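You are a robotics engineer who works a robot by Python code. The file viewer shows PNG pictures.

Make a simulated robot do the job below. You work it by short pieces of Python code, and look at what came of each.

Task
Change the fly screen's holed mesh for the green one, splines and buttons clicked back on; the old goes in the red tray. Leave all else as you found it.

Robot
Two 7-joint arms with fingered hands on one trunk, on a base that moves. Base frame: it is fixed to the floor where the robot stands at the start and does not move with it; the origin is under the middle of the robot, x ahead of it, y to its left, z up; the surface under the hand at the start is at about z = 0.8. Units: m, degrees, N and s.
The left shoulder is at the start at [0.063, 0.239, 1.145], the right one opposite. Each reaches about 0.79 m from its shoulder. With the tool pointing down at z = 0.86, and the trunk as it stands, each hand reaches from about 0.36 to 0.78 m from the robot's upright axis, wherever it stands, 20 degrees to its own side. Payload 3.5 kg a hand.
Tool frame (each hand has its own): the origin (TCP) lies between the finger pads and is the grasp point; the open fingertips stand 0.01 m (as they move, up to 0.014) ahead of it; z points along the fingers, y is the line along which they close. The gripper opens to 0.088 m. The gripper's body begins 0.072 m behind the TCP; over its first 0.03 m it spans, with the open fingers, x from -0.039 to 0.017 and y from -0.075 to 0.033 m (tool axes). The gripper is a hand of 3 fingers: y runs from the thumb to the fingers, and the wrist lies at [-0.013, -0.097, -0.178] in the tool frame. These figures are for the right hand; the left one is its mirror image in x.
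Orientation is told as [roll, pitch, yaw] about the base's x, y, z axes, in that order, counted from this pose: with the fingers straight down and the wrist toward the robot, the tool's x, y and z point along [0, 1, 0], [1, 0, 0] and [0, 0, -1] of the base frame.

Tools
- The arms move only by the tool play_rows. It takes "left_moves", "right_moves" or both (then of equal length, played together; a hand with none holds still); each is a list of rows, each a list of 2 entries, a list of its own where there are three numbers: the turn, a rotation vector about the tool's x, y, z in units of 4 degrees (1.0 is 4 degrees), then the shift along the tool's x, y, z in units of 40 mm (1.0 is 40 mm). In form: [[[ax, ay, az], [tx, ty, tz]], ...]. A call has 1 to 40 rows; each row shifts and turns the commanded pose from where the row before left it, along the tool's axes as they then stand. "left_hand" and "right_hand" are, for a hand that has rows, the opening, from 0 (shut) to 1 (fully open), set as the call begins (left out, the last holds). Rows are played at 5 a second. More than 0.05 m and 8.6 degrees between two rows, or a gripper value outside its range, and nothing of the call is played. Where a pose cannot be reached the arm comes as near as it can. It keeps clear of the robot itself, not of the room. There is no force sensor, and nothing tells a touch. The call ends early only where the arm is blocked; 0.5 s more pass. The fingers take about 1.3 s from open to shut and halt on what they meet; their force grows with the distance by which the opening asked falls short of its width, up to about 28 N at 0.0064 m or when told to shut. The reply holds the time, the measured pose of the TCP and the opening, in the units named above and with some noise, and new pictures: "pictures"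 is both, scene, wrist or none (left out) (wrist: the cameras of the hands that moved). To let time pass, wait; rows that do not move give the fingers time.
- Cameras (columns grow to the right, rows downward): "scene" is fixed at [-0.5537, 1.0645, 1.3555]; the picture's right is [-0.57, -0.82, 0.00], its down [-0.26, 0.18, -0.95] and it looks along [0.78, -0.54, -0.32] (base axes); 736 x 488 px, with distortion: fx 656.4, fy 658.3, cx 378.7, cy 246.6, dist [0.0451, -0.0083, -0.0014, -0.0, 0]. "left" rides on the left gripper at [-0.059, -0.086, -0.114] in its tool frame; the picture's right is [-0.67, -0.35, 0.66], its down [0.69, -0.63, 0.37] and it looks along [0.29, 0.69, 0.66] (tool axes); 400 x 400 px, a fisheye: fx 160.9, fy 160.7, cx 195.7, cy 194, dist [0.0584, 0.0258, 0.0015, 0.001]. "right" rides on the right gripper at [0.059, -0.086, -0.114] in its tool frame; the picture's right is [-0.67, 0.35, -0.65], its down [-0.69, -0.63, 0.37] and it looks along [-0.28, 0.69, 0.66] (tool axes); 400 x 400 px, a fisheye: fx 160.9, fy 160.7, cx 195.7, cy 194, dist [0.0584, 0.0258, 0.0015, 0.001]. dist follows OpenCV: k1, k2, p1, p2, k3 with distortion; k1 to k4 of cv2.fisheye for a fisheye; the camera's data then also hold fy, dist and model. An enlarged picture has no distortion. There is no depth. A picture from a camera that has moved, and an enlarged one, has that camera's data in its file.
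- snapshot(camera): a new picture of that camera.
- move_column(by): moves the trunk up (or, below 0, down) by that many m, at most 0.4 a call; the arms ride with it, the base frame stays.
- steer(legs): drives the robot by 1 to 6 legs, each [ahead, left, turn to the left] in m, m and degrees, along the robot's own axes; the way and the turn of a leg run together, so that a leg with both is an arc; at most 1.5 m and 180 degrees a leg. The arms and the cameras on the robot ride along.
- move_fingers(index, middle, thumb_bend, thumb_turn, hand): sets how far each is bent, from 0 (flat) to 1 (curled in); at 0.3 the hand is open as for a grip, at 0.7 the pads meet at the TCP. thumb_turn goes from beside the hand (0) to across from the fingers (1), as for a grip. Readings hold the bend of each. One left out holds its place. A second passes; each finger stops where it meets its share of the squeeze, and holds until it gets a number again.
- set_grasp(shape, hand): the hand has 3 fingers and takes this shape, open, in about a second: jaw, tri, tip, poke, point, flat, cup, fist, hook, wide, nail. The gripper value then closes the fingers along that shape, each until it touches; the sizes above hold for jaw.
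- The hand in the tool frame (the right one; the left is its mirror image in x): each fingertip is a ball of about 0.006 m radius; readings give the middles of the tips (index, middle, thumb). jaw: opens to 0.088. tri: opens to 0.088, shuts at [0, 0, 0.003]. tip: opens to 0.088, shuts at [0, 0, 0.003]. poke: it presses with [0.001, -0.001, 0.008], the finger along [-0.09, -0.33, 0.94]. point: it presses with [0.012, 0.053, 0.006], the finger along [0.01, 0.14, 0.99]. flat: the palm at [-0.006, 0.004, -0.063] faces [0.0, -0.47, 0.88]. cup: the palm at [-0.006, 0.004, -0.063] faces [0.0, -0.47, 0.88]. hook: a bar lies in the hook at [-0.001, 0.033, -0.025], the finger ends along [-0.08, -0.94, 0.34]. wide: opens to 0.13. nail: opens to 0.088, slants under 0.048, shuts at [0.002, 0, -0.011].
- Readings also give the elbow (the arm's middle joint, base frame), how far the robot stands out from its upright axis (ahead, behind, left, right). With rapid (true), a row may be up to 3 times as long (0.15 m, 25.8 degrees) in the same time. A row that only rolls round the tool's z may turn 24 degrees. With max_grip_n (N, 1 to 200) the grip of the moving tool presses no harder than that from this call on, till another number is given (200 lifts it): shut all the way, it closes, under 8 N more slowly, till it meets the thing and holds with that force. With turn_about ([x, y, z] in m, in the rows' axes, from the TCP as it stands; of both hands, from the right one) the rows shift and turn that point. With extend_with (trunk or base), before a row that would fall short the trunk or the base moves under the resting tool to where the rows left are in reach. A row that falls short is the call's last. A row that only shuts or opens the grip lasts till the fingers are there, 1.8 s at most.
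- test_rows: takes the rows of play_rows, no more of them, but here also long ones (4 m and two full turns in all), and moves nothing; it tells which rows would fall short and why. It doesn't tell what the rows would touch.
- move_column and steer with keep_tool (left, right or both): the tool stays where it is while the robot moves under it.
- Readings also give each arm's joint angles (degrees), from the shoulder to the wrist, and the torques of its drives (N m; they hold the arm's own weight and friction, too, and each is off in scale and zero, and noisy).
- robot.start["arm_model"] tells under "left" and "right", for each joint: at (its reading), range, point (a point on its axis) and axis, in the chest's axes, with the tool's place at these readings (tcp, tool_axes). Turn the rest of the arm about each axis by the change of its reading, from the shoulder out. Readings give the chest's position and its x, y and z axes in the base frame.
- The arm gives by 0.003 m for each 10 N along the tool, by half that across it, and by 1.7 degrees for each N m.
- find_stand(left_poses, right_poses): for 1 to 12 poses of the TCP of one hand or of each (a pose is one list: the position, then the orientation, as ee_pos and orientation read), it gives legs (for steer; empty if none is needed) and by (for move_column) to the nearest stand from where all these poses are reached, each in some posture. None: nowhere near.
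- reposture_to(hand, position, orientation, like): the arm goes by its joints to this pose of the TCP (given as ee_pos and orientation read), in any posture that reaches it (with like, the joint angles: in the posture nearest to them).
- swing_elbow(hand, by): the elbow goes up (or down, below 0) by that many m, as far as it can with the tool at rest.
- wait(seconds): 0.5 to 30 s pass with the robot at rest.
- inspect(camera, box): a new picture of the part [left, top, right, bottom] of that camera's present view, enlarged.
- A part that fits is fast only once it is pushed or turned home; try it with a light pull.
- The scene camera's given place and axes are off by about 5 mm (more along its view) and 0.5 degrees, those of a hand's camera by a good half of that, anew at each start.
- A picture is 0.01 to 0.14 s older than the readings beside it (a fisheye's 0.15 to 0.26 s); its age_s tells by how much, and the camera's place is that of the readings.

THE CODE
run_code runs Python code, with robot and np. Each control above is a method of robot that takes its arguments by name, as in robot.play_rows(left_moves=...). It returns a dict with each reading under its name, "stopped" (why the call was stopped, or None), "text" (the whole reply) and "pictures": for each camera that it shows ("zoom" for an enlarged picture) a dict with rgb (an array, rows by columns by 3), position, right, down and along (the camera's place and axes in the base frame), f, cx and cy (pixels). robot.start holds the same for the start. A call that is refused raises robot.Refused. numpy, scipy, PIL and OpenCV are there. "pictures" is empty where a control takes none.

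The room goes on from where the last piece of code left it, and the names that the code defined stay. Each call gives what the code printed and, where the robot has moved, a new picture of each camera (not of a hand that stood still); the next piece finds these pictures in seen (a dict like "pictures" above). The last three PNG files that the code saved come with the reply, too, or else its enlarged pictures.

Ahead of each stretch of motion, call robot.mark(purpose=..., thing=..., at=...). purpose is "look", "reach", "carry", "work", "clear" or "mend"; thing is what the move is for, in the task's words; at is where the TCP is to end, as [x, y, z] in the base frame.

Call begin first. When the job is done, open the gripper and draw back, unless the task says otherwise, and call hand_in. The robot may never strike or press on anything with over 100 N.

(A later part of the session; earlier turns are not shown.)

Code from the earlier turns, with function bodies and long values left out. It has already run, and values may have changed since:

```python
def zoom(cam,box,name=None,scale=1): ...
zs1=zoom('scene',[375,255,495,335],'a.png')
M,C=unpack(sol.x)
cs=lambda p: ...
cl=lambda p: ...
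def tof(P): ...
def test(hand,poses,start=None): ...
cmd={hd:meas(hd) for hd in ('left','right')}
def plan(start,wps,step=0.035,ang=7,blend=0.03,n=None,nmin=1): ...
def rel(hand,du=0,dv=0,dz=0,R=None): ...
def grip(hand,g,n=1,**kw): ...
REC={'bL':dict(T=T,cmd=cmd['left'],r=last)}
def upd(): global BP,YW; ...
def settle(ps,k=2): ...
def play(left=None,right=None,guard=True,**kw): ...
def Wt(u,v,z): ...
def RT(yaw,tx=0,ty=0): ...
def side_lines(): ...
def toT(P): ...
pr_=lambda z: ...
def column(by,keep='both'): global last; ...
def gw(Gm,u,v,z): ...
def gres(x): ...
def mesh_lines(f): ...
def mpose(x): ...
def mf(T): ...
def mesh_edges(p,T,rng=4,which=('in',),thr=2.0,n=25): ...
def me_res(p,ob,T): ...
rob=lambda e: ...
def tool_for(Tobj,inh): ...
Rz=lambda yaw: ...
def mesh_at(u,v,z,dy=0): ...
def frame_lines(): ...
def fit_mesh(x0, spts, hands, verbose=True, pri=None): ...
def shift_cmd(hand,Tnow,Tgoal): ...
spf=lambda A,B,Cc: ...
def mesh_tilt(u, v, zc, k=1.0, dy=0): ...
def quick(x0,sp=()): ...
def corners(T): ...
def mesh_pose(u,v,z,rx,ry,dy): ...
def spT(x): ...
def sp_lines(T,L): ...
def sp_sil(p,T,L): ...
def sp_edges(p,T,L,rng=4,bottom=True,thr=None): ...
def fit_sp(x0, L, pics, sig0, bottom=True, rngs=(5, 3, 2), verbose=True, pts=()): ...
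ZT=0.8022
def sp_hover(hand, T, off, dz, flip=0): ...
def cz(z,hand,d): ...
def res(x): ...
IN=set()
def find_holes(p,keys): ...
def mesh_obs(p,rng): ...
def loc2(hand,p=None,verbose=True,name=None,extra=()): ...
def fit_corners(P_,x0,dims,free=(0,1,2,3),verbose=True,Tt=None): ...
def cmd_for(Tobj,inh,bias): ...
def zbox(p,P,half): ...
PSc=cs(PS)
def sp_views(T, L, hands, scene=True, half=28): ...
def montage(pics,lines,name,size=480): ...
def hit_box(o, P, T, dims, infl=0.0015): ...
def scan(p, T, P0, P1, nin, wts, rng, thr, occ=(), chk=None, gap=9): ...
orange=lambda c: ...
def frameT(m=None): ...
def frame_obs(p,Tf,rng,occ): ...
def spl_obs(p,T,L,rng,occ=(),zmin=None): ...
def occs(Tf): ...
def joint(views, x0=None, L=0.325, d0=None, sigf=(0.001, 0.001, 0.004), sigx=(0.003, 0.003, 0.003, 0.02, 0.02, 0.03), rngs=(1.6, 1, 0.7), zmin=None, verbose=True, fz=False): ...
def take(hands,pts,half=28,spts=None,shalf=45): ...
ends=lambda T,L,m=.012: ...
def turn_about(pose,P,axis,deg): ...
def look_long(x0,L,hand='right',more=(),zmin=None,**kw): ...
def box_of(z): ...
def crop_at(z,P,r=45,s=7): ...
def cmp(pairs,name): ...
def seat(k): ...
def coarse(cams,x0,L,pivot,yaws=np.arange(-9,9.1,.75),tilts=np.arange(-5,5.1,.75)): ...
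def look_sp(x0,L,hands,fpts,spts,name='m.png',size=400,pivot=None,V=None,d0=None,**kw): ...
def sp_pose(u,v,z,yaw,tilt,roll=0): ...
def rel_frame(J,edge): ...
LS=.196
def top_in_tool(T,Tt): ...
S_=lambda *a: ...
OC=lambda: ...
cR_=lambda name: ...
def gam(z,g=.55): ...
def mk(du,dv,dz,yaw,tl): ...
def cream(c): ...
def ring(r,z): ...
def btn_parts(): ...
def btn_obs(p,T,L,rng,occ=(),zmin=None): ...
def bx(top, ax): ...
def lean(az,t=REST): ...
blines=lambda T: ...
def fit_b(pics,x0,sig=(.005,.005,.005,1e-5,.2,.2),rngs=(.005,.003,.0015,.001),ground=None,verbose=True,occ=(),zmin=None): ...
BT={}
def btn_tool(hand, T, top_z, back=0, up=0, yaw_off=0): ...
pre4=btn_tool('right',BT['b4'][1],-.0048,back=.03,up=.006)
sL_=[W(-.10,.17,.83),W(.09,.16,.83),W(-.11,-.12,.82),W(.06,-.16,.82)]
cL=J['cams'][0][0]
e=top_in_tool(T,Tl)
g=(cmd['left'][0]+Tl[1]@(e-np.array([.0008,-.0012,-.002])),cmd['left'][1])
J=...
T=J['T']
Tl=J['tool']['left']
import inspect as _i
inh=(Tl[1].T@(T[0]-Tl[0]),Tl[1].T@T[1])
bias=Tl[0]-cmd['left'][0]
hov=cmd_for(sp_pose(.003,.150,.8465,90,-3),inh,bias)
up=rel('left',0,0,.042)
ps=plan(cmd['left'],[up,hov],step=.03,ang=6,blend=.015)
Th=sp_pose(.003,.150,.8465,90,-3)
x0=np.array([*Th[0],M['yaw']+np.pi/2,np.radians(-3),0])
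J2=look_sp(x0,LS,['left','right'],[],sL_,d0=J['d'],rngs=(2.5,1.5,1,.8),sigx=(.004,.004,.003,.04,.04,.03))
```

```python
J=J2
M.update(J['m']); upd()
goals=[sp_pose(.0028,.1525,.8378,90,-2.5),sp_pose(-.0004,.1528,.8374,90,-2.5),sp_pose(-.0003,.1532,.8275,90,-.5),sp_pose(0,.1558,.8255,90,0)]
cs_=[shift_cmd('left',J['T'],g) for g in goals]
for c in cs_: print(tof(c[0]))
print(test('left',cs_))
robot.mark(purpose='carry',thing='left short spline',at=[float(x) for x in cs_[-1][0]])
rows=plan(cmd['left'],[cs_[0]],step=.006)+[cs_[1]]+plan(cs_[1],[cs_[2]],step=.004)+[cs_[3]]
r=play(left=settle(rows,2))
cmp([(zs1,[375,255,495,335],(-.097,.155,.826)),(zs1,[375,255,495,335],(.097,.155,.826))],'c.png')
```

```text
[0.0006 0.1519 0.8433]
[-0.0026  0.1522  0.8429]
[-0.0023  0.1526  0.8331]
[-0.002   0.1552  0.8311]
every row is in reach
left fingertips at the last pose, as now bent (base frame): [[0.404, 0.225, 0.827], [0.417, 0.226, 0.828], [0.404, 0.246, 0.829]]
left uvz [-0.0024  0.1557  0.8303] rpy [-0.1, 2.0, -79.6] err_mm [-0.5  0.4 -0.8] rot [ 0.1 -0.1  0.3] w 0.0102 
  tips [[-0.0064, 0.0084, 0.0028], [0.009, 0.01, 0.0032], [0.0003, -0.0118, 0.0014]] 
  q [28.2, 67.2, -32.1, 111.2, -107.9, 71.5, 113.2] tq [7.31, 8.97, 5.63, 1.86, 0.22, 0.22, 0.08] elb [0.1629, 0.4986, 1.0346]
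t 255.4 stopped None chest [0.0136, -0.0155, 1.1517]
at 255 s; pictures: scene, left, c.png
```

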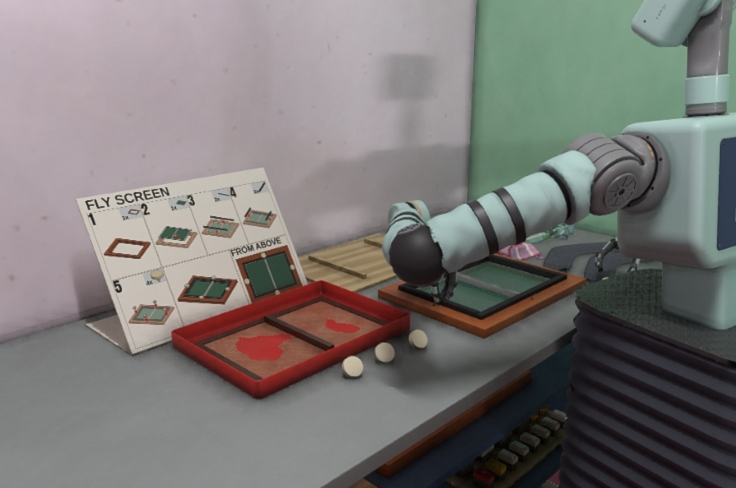

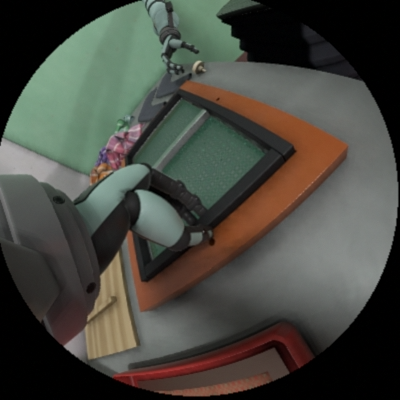

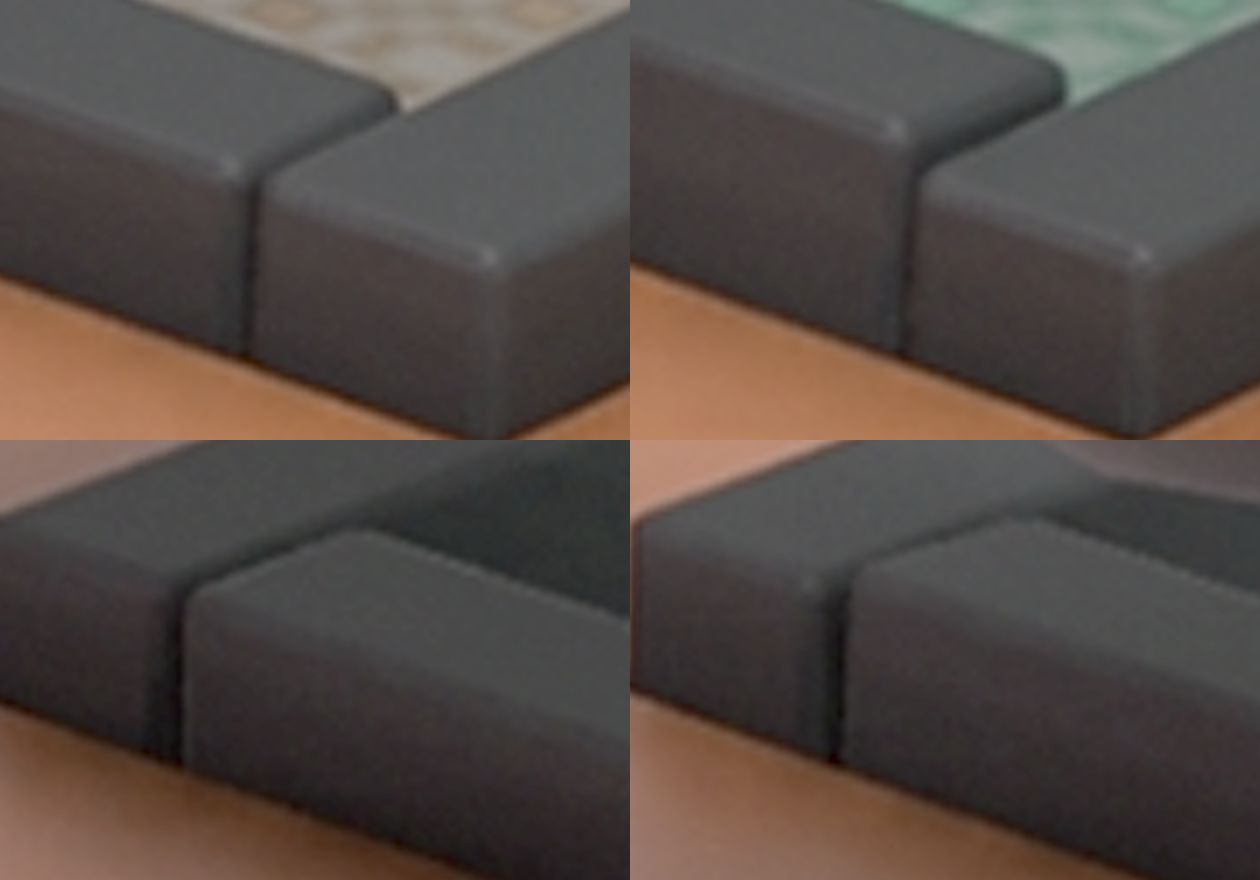

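```python
c0=(cmd['left'][0].copy(),cmd['left'][1].copy())
robot.mark(purpose='work',thing='left short spline',at=[float(x) for x in rel('left',0,0,-.0105)[0]])
rows=[rel('left',0,0,-.004),rel('left',0,0,-.008),rel('left',0,0,-.0105)]
r=play(left=settle(rows,2))
cmp([(zs1,[375,255,495,335],(-.097,.155,.826)),(zs1,[375,255,495,335],(.097,.155,.826))],'c.png')
```

```text
left uvz [-0.0029  0.1536  0.8284] rpy [-0.1, 2.3, -79.7] err_mm [-0.6 -1.7  7.8] rot [ 0.4 -0.   0.2] w 0.0105 
  tips [[-0.0039, 0.0094, 0.003], [0.009, 0.01, 0.0032], [0.0003, -0.0118, 0.0014]] 
  q [28.6, 66.8, -32.7, 110.4, -108.1, 71.5, 112.8] tq [1.32, 6.64, 0.37, -0.34, -1.0, -0.07, -0.1] elb [0.1683, 0.4966, 1.034]
t 256.9 stopped None chest [0.0109, -0.0177, 1.1505]
at 257 s; pictures: scene, c.png
```

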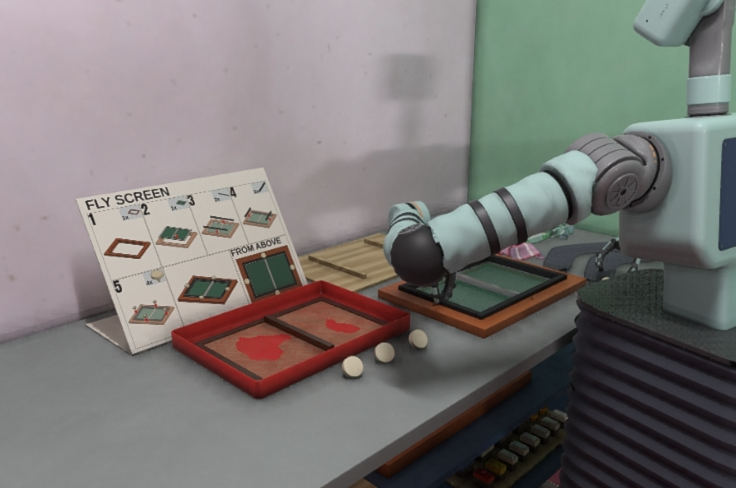

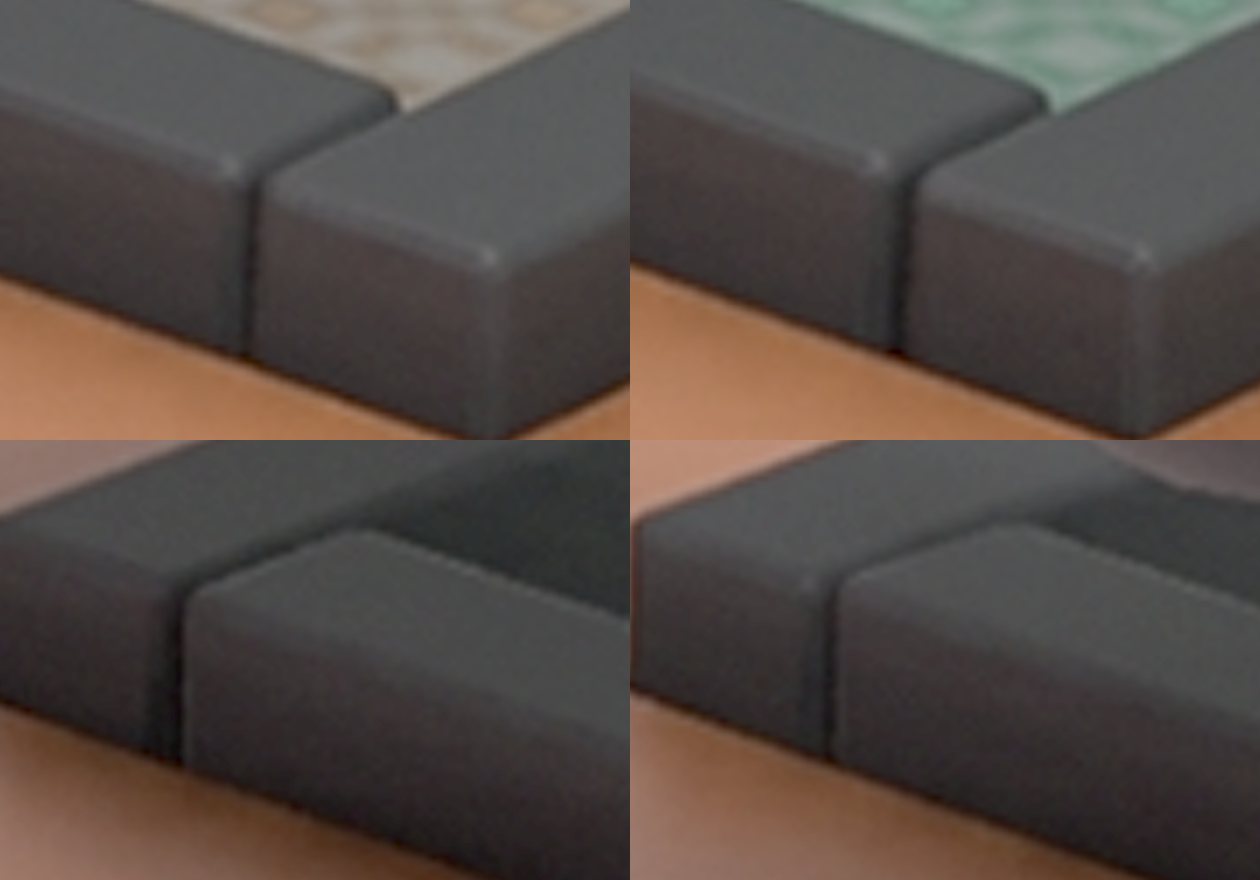

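```python
robot.mark(purpose='work',thing='left short spline',at=[float(x) for x in c0[0]+[0,0,.0012]])
rows=[(c0[0]+[0,0,-.005],c0[1]),(c0[0]+[0,0,-.001],c0[1]),(c0[0]+[0,0,.0012],c0[1])]
r=play(left=settle(rows,2))
cmp([(zs1,[375,255,495,335],(-.097,.155,.826)),(zs1,[375,255,495,335],(.097,.155,.826))],'c.png')
```

```text
left uvz [-0.0021  0.1549  0.8322] rpy [-0.1, 2.0, -79.7] err_mm [-0.  -0.3 -0.1] rot [ 0.1 -0.1  0.2] w 0.0099 
  tips [[-0.0051, 0.0091, 0.0025], [0.009, 0.01, 0.0032], [0.0003, -0.0118, 0.0014]] 
  q [28.3, 67.3, -32.1, 111.1, -107.7, 71.6, 113.0] tq [8.54, 8.19, 6.1, 1.79, 0.21, -0.06, 0.05] elb [0.166, 0.5024, 1.0315]
t 258.4 stopped None chest [0.0147, -0.0153, 1.1522]
at 258 s; pictures: scene, c.png
```

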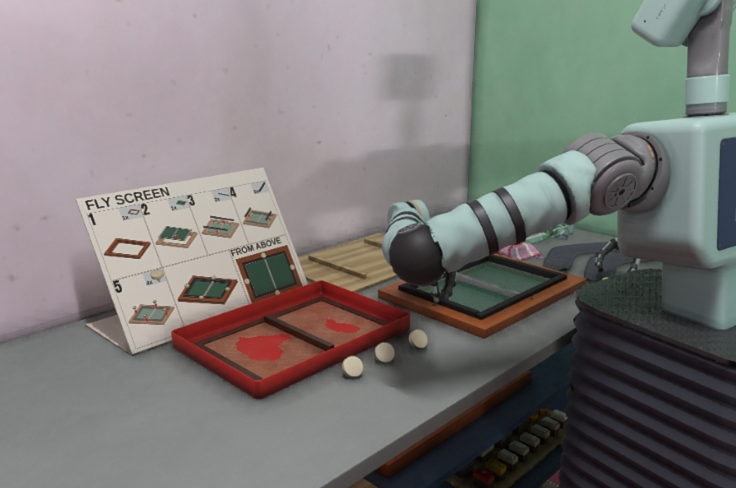

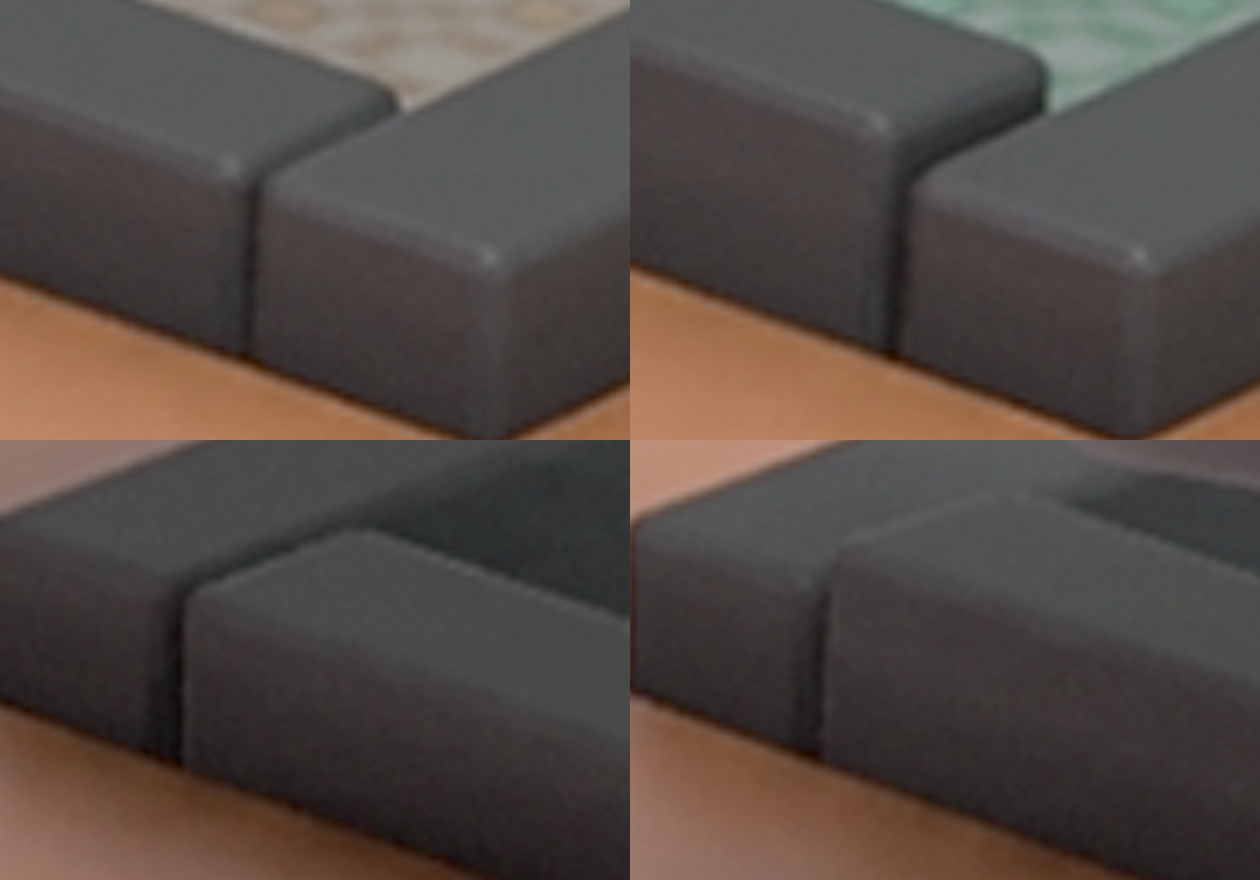

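```python
top=(c0[0]+[0,0,.0205],c0[1])
robot.mark(purpose='work',thing='left short spline',at=[float(x) for x in top[0]])
rows=plan(cmd['left'],[top],step=.008)
r=play(left=settle(rows,2))
Th=sp_pose(0,.1555,.8455,90,0)
x0=np.array([*Th[0],M['yaw']+np.pi/2,0,0])
J2=look_sp(x0,LS,['left','right'],[],sL_,d0=J['d'],rngs=(2.5,1.5,1,.8),sigx=(.003,.003,.003,.03,.03,.03))
print(top_in_tool(J2['T'],J2['tool']['left']), top_in_tool(J['T'],J['tool']['left']))
```

```text
left uvz [-0.0025  0.154   0.8509] rpy [-0.1, 2.0, -79.7] err_mm [-0.3 -1.3 -0.7] rot [ 0.1 -0.1  0.2] w 0.0104 
  tips [[-0.0041, 0.0087, 0.0031], [0.009, 0.01, 0.0032], [0.0003, -0.0118, 0.0014]] 
  q [29.2, 69.0, -30.7, 112.9, -106.6, 73.1, 114.1] tq [7.76, 8.76, 6.21, 1.64, 0.22, -0.03, 0.01] elb [0.1672, 0.5053, 1.0447]
t 259.7 stopped None chest [0.0146, -0.0152, 1.1521]
frame d [-0.17  0.15  0.04]  {'left': ([-0.0014, 0.1522, 0.8517], [0.8, -2.7, 0.2]), 'right': ([-0.1918, -0.2281, 0.847], [-3.1, 1.5, 0.4])}
spline mid [0.0013 0.1551 0.8453] yaw 90.77 tilt [-1.23 -0.56] top ends [0.0991 0.1563 0.8553] [-0.0969  0.1537  0.8511]
[ 0.0025 -0.0028 -0.0014] [ 0.0019 -0.0032 -0.0021]
at 260 s; pictures: scene, left, m.png
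```

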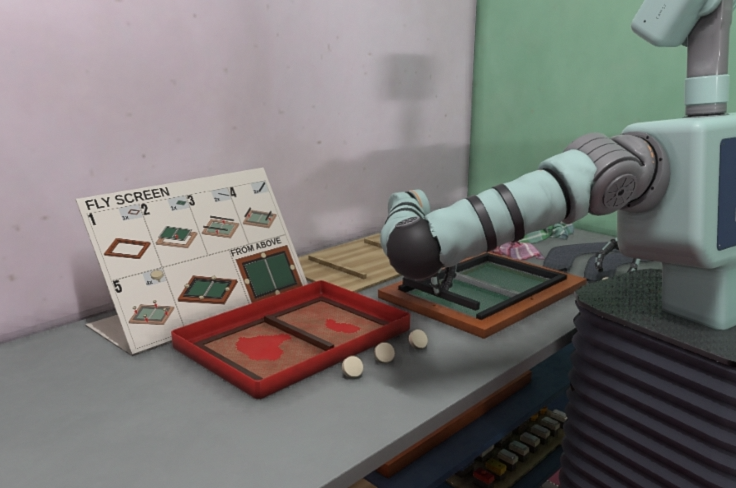

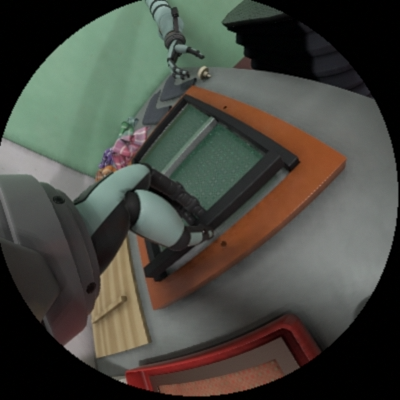

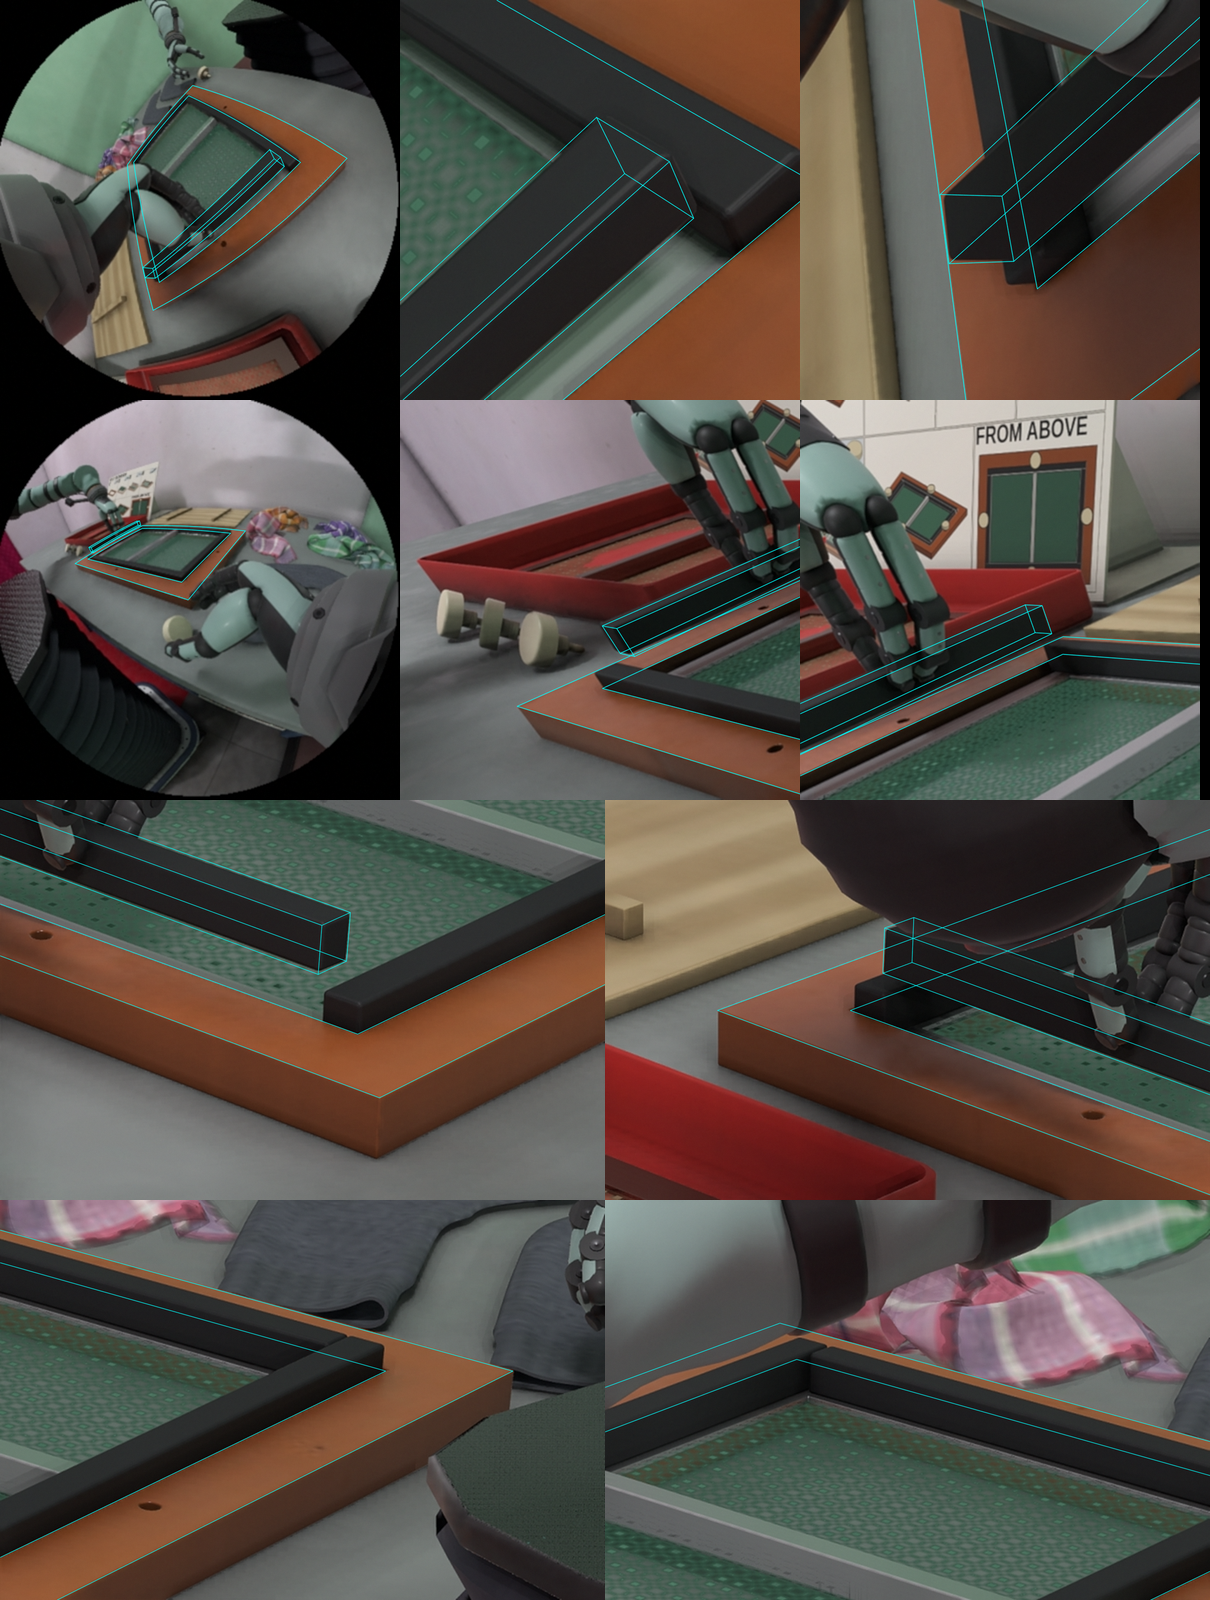

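```python
J=J2
M.update(J['m']); upd()
goals=[sp_pose(.0016,.1538,.8382,90,-2.0),sp_pose(-.0003,.1538,.8366,90,-2.0),sp_pose(-.0001,.1542,.8275,90,-.4),sp_pose(0,.1560,.8250,90,0)]
cs_=[shift_cmd('left',J['T'],g) for g in goals]
for c in cs_: print(tof(c[0]))
c0=cs_[-1]
robot.mark(purpose='work',thing='left short spline',at=[float(x) for x in c0[0]-[0,0,.011]])
rows=plan(cmd['left'],[cs_[0]],step=.006)+[cs_[1]]+plan(cs_[1],[cs_[2]],step=.005)+[cs_[3]]
r=play(left=settle(rows,1))
cmp([(zs1,[375,255,495,335],(-.097,.155,.826)),(zs1,[375,255,495,335],(.097,.155,.826))],'c.png')
```

```text
[-0.0015  0.1539  0.8444]
[-0.0034  0.1539  0.8428]
[-0.003   0.1543  0.8338]
[-0.0029  0.1561  0.8313]
left uvz [-0.0028  0.1549  0.8315] rpy [-1.0, 1.4, -80.5] err_mm [ 0.3 -1.1  0.2] rot [ 0.2 -0.4  0.2] w 0.0104 
  tips [[-0.0039, 0.0107, 0.0025], [0.009, 0.01, 0.0032], [0.0003, -0.0118, 0.0014]] 
  q [28.3, 67.3, -32.0, 110.3, -106.1, 72.3, 111.1] tq [6.73, 9.61, 5.85, 1.96, 0.25, 0.21, 0.08] elb [0.1661, 0.5015, 1.035]
t 261.6 stopped None chest [0.0149, -0.0155, 1.1522]
at 262 s; pictures: scene, left, c.png
```

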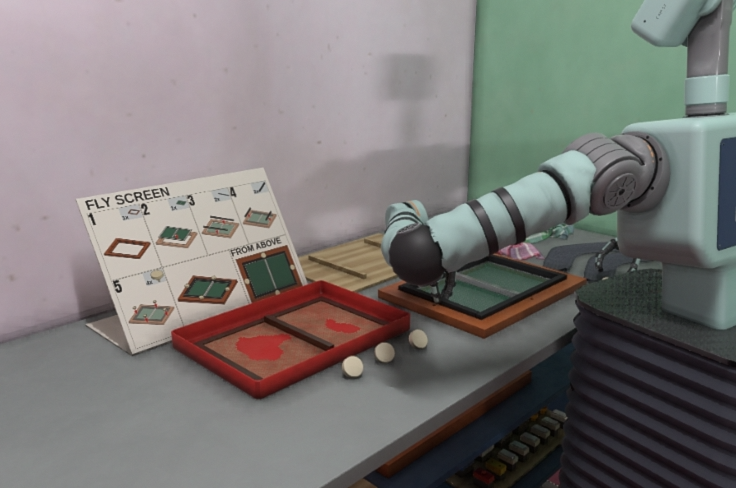

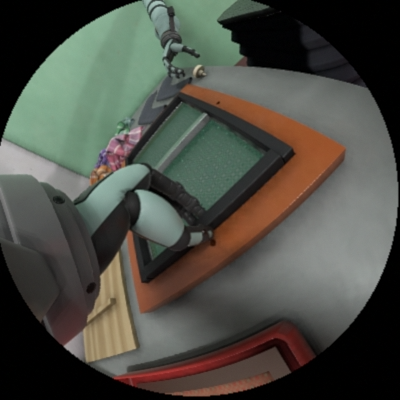

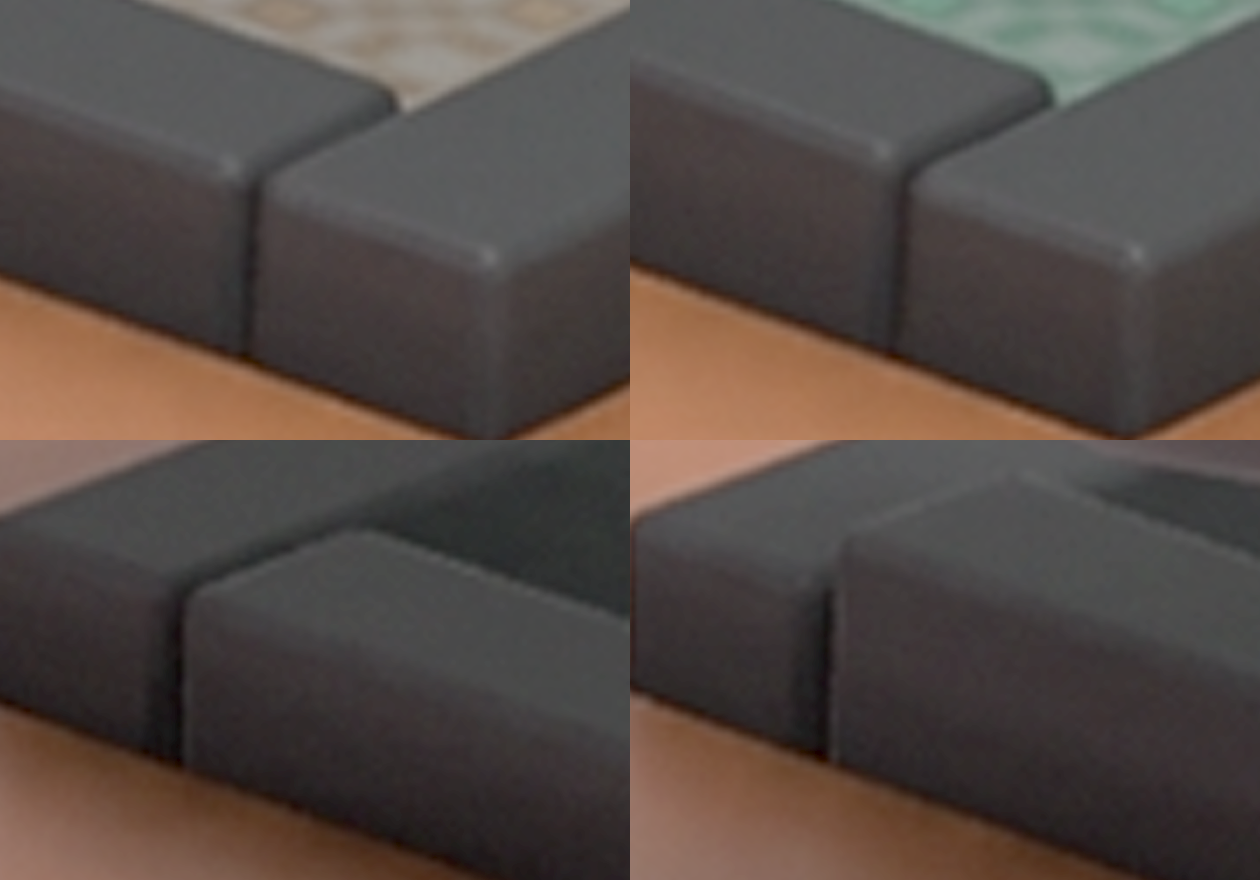

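```python
rows=[rel('left',0,.0003,-.004),rel('left',0,.0007,-.008),rel('left',0,.001,-.012)]
r=play(left=settle(rows,3))
cmp([(zs1,[375,255,495,335],(-.097,.155,.826)),(zs1,[375,255,495,335],(.097,.155,.826)),(zs1,[375,255,495,335],(0,.168,.824))],'c.png')
```

```text
left uvz [-0.0036  0.1554  0.828 ] rpy [-1.1, 1.6, -80.5] err_mm [-0.5 -1.7  8.7] rot [ 0.3 -0.3  0.2] w 0.0109 
  tips [[-0.0039, 0.0107, 0.0025], [0.009, 0.01, 0.0032], [0.0001, -0.011, 0.0023]] 
  q [28.6, 66.9, -32.6, 109.4, -106.2, 72.3, 110.6] tq [-0.05, 6.54, -1.12, -0.88, -1.04, 0.66, -0.08] elb [0.1663, 0.4982, 1.0351]
t 263.3 stopped None chest [0.013, -0.0167, 1.1515]
at 263 s; pictures: scene, left, c.png
```

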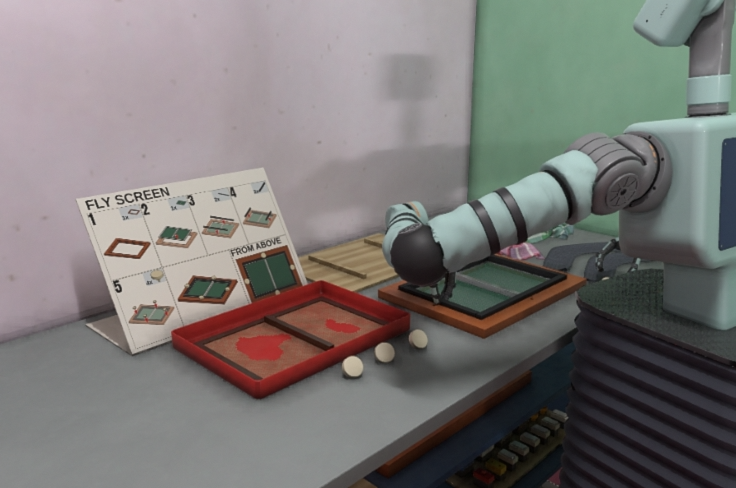

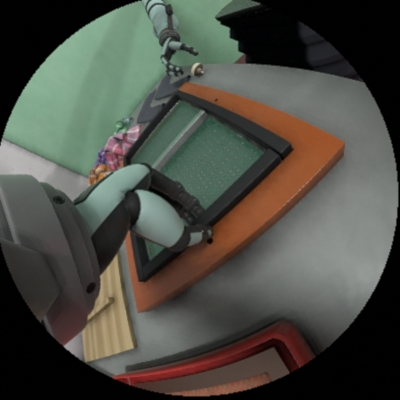

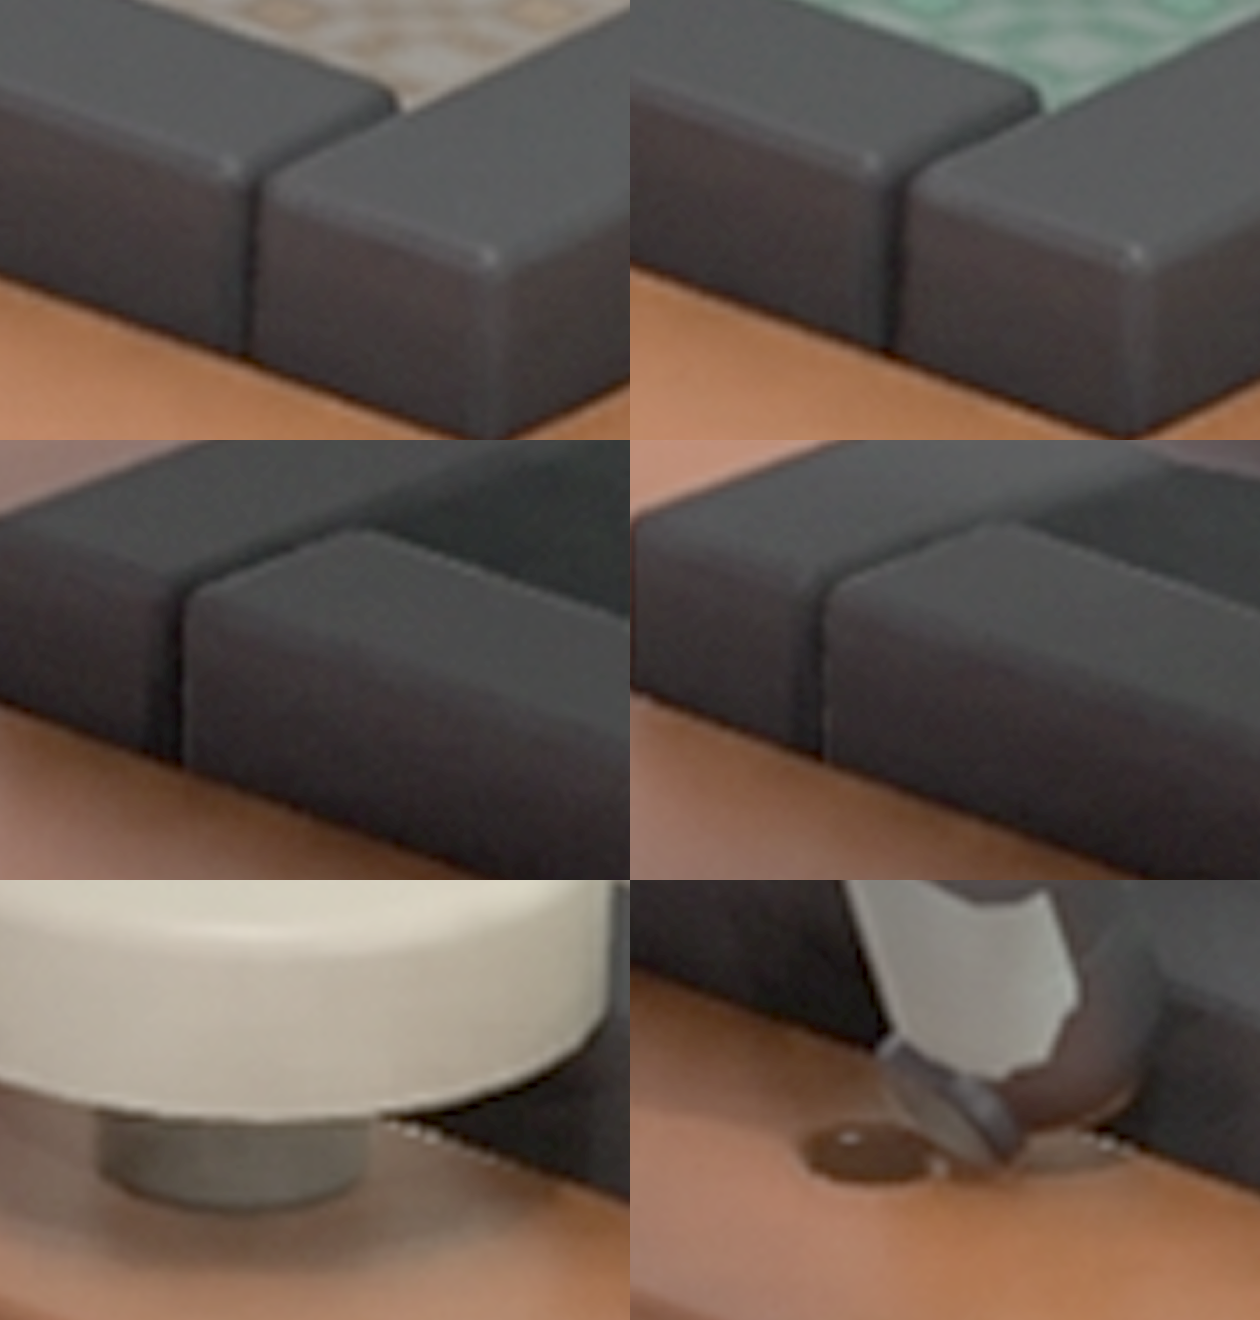

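```python
robot.mark(purpose='work',thing='left short spline',at=[float(x) for x in c0[0]+[0,0,.0012]])
rows=[(c0[0]+[0,0,-.006],c0[1]),(c0[0]+[0,0,-.0015],c0[1]),(c0[0]+[0,0,.001],c0[1])]
r=play(left=settle(rows,2))
cmp([(zs1,[375,255,495,335],(-.097,.155,.826)),(zs1,[375,255,495,335],(.097,.155,.826)),(zs1,[375,255,495,335],(-.1448,.1945,.812))],'c.png')
```

```text
left uvz [-0.0037  0.1565  0.8302] rpy [-1.2, 1.4, -80.3] err_mm [-0.9  0.3 -2.1] rot [ 0.1 -0.2  0.4] w 0.0104 
  tips [[-0.005, 0.0104, 0.003], [0.0103, 0.01, 0.0024], [0.0005, -0.0114, 0.0017]] 
  q [28.3, 67.2, -32.2, 110.2, -106.1, 72.3, 111.1] tq [9.28, 8.44, 7.35, 2.83, 0.59, -0.12, 0.13] elb [0.1693, 0.502, 1.036]
t 264.4 stopped None chest [0.0149, -0.0154, 1.1515]
at 264 s; pictures: scene, c.png
```

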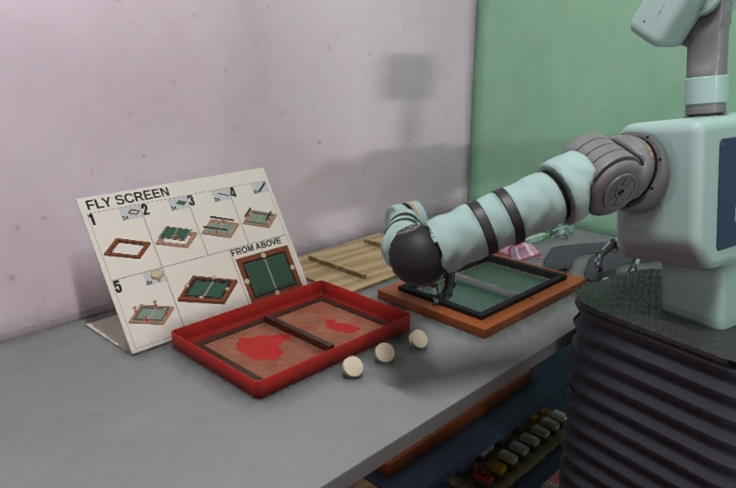

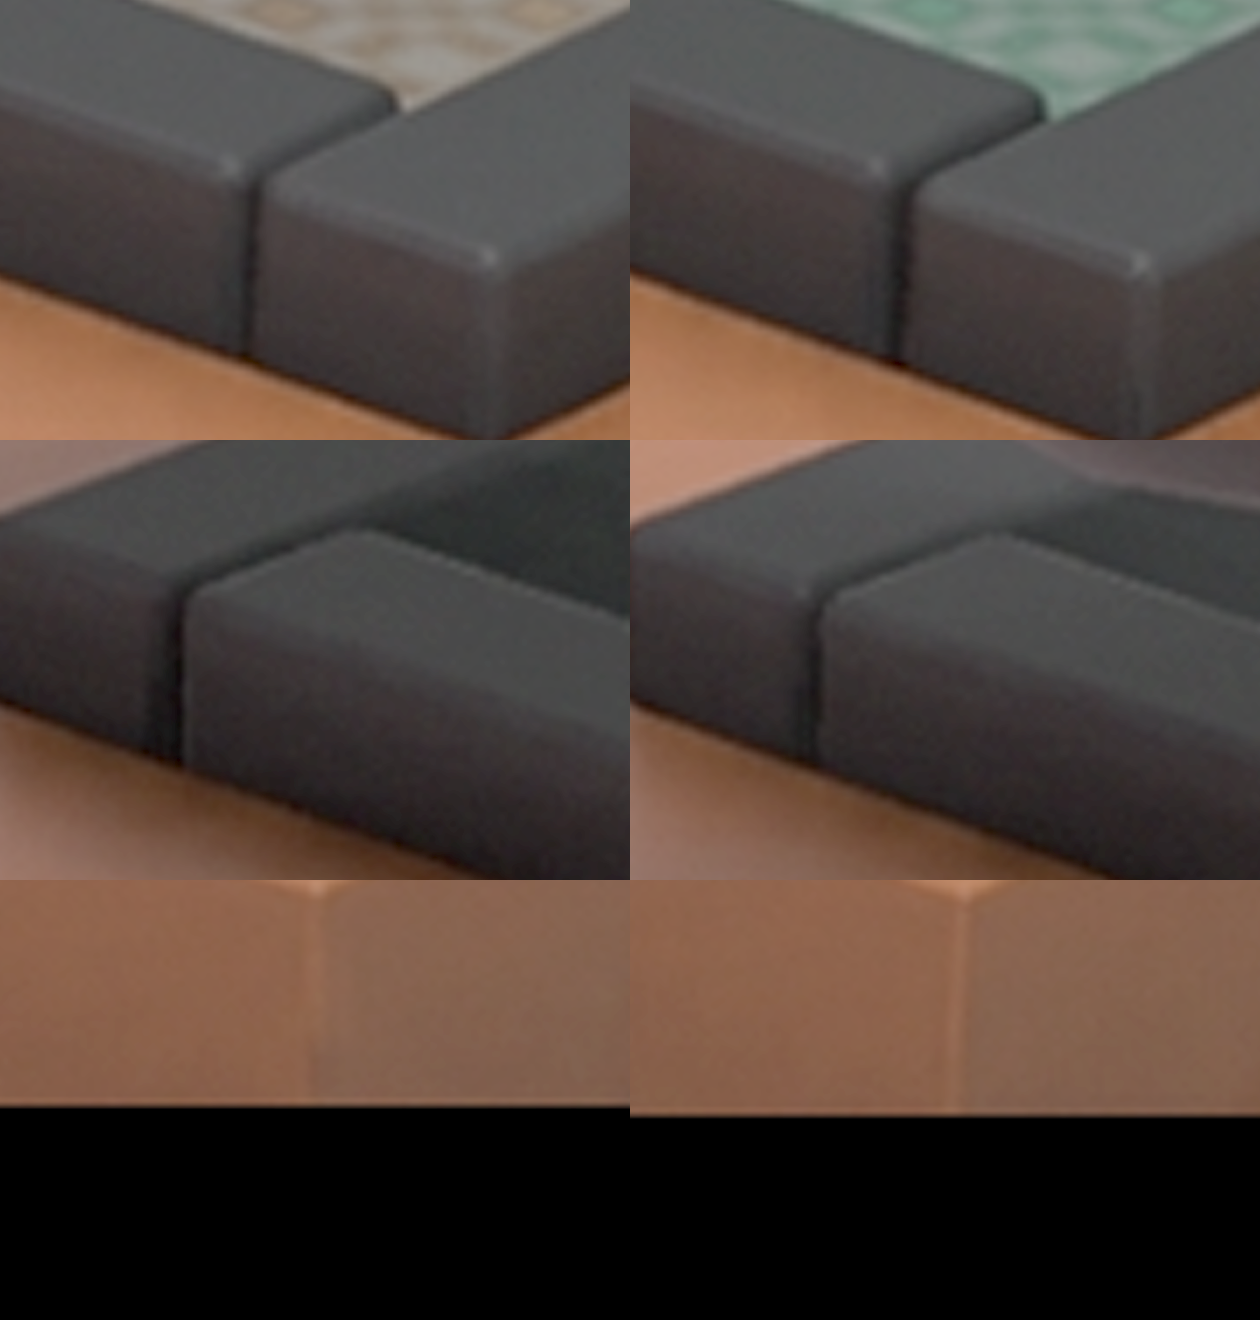

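```python
IN.add('L')
for k in ['bL','bN','bF','bR']:
    print(k,{kk:(v if kk not in('z0',) and not isinstance(v,dict) else '...') for kk,v in REC[k].items()})
T3=BT['b3'][1]
pre3=btn_tool('left',T3,-.004,back=.03,up=.006)
g3=btn_tool('left',T3,-.004)
print(pre3,toT(pre3[0]),toT(g3[0]))
print(pre4)
up=rel('left',0,0,.04)
mid=(Wt(-.09,.33,.90),RT(-92,0,0))
ps=plan(cmd['left'],[up,(pre3[0]+[0,0,.04],pre3[1]),pre3],step=.035,ang=7,blend=.02)
for p in ps: print(toT(p[0]))
print(test('left',ps+[g3]))
```

```text
bL {'T': (array([0.4056, 0.2524, 0.8336]), array([[-0.1828,  0.9831,  0.0056],
       [ 0.9831,  0.1829, -0.0009],
       [-0.0019,  0.0053, -1.    ]])), 'cmd': (array([0.4055, 0.2494, 0.8335]), array([[-0.1812,  0.9834,  0.    ],
       [ 0.9834,  0.1812,  0.    ],
       [ 0.    ,  0.    , -1.    ]])), 'r': '...', 'z0': '...'}
bN {'T': (array([0.3119, 0.0574, 0.837 ]), array([[ 0.9962, -0.0876,  0.0009],
       [-0.0876, -0.9961, -0.0035],
       [ 0.0012,  0.0034, -1.    ]])), 'cmd': (array([0.3113, 0.0592, 0.8356]), array([[ 0.9965, -0.0839,  0.    ],
       [-0.0839, -0.9965,  0.    ],
       [ 0.    ,  0.    , -1.    ]])), 'z0': '...'}
bF {'T': (array([0.5558, 0.1008, 0.8399]), array([[ 0.9861,  0.1661, -0.0013],
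       [ 0.1661, -0.9861, -0.0077],
       [-0.0025,  0.0073, -1.    ]])), 'TL': (array([0.5545, 0.101 , 0.8391]), array([[ 0.9858,  0.1679, -0.0027],
       [ 0.1681, -0.9857, -0.0071],
       [-0.0038,  0.0065, -1.    ]])), 'cmd': (array([0.5548, 0.102 , 0.8391]), array([[ 0.9863,  0.165 ,  0.    ],
       [ 0.165 , -0.9863,  0.    ],
       [ 0.    ,  0.    , -1.    ]])), 'z0': '...'}
bR {'T': (array([ 0.4626, -0.0878,  0.8384]), array([[-0.1706,  0.9853, -0.0016],
       [ 0.9853,  0.1706, -0.0002],
       [ 0.    , -0.0016, -1.    ]])), 'TL': (array([ 0.4628, -0.0881,  0.8378]), array([[-0.1664,  0.9861, -0.0013],
       [ 0.986 ,  0.1663, -0.0004],
       [-0.    , -0.0014, -0.9999]])), 'cmd': (array([ 0.4645, -0.0882,  0.8371]), array([[-0.1648,  0.9863,  0.    ],
       [ 0.9863,  0.1648,  0.    ],
       [ 0.    ,  0.    , -1.    ]])), 'z0': '...'}
(array([0.2602, 0.5294, 0.8432]), array([[ 0.6101,  0.0333,  0.7917],
       [ 0.0203, -0.9994,  0.0264],
       [ 0.7921,  0.    , -0.6104]])) [-0.0908  0.4716  0.8432] [-0.0673  0.4682  0.8189]
(array([ 0.2872, -0.1765,  0.8466]), array([[-0.1978,  0.9519, -0.2339],
       [ 0.6148,  0.3063,  0.7268],
       [ 0.7635,  0.    , -0.6459]]))
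[-0.0001  0.1566  0.846 ]
[-0.0029  0.1664  0.871 ]
[-0.0123  0.199   0.8738]
[-0.0218  0.2318  0.8749]
[-0.0312  0.2646  0.8761]
[-0.0407  0.2974  0.8772]
[-0.0501  0.3302  0.8783]
[-0.0596  0.363   0.8795]
[-0.069   0.3958  0.8806]
[-0.0785  0.4287  0.8817]
[-0.0879  0.4613  0.8814]
[-0.0908  0.4716  0.8569]
[-0.0908  0.4716  0.8432]
every row is in reach
left fingertips at the last pose, as now bent (base frame): [[0.286, 0.52, 0.815], [0.296, 0.52, 0.826], [0.288, 0.542, 0.819]]
at 264 s; pictures: scene
```

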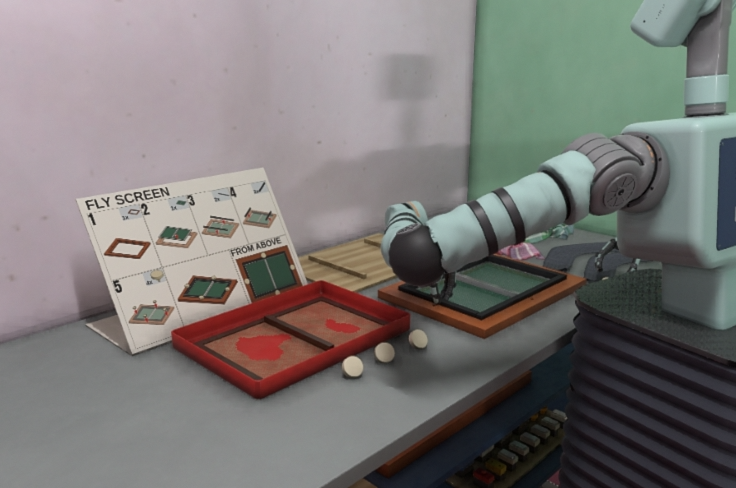

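```python
robot.mark(purpose='clear',thing='left short spline',at=[float(x) for x in rel('left',0,0,.012)[0]])
r=play(left=[rel('left',0,0,-.001),rel('left',0,0,-.001),rel('left',0,0,.012)],lg=.25,quiet=True)
robot.mark(purpose='reach',thing='button',at=[float(x) for x in pre3[0]])
up=rel('left',0,0,.03)
ps=plan(cmd['left'],[up,(pre3[0]+[0,0,.035],pre3[1]),pre3],step=.035,ang=7,blend=.025)
r=play(left=settle(ps,2),lg=.6)
pl=robot.snapshot(camera='left')['pictures']['left']
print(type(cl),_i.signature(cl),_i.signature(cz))
P=BT['b3'][1][0]
zl=zoom('left',zbox(cl(pl),P,35))
zs=zoom('scene',zbox(PSc,P,30)) if isinstance(PSc,dict) else None
print(zl.keys())
```

```text
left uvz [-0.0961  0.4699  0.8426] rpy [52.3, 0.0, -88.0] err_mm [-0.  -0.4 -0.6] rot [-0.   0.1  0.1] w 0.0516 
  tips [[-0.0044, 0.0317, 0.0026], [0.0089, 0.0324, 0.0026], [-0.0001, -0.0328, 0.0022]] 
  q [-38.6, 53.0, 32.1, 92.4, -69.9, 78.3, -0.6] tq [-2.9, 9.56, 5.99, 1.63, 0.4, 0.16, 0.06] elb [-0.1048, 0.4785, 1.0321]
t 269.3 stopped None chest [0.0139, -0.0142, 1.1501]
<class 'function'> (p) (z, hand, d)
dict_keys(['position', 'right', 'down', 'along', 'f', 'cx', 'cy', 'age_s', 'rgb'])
at 269 s; pictures: scene, left, 1189_zoom.png, 1190_zoom.png
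```

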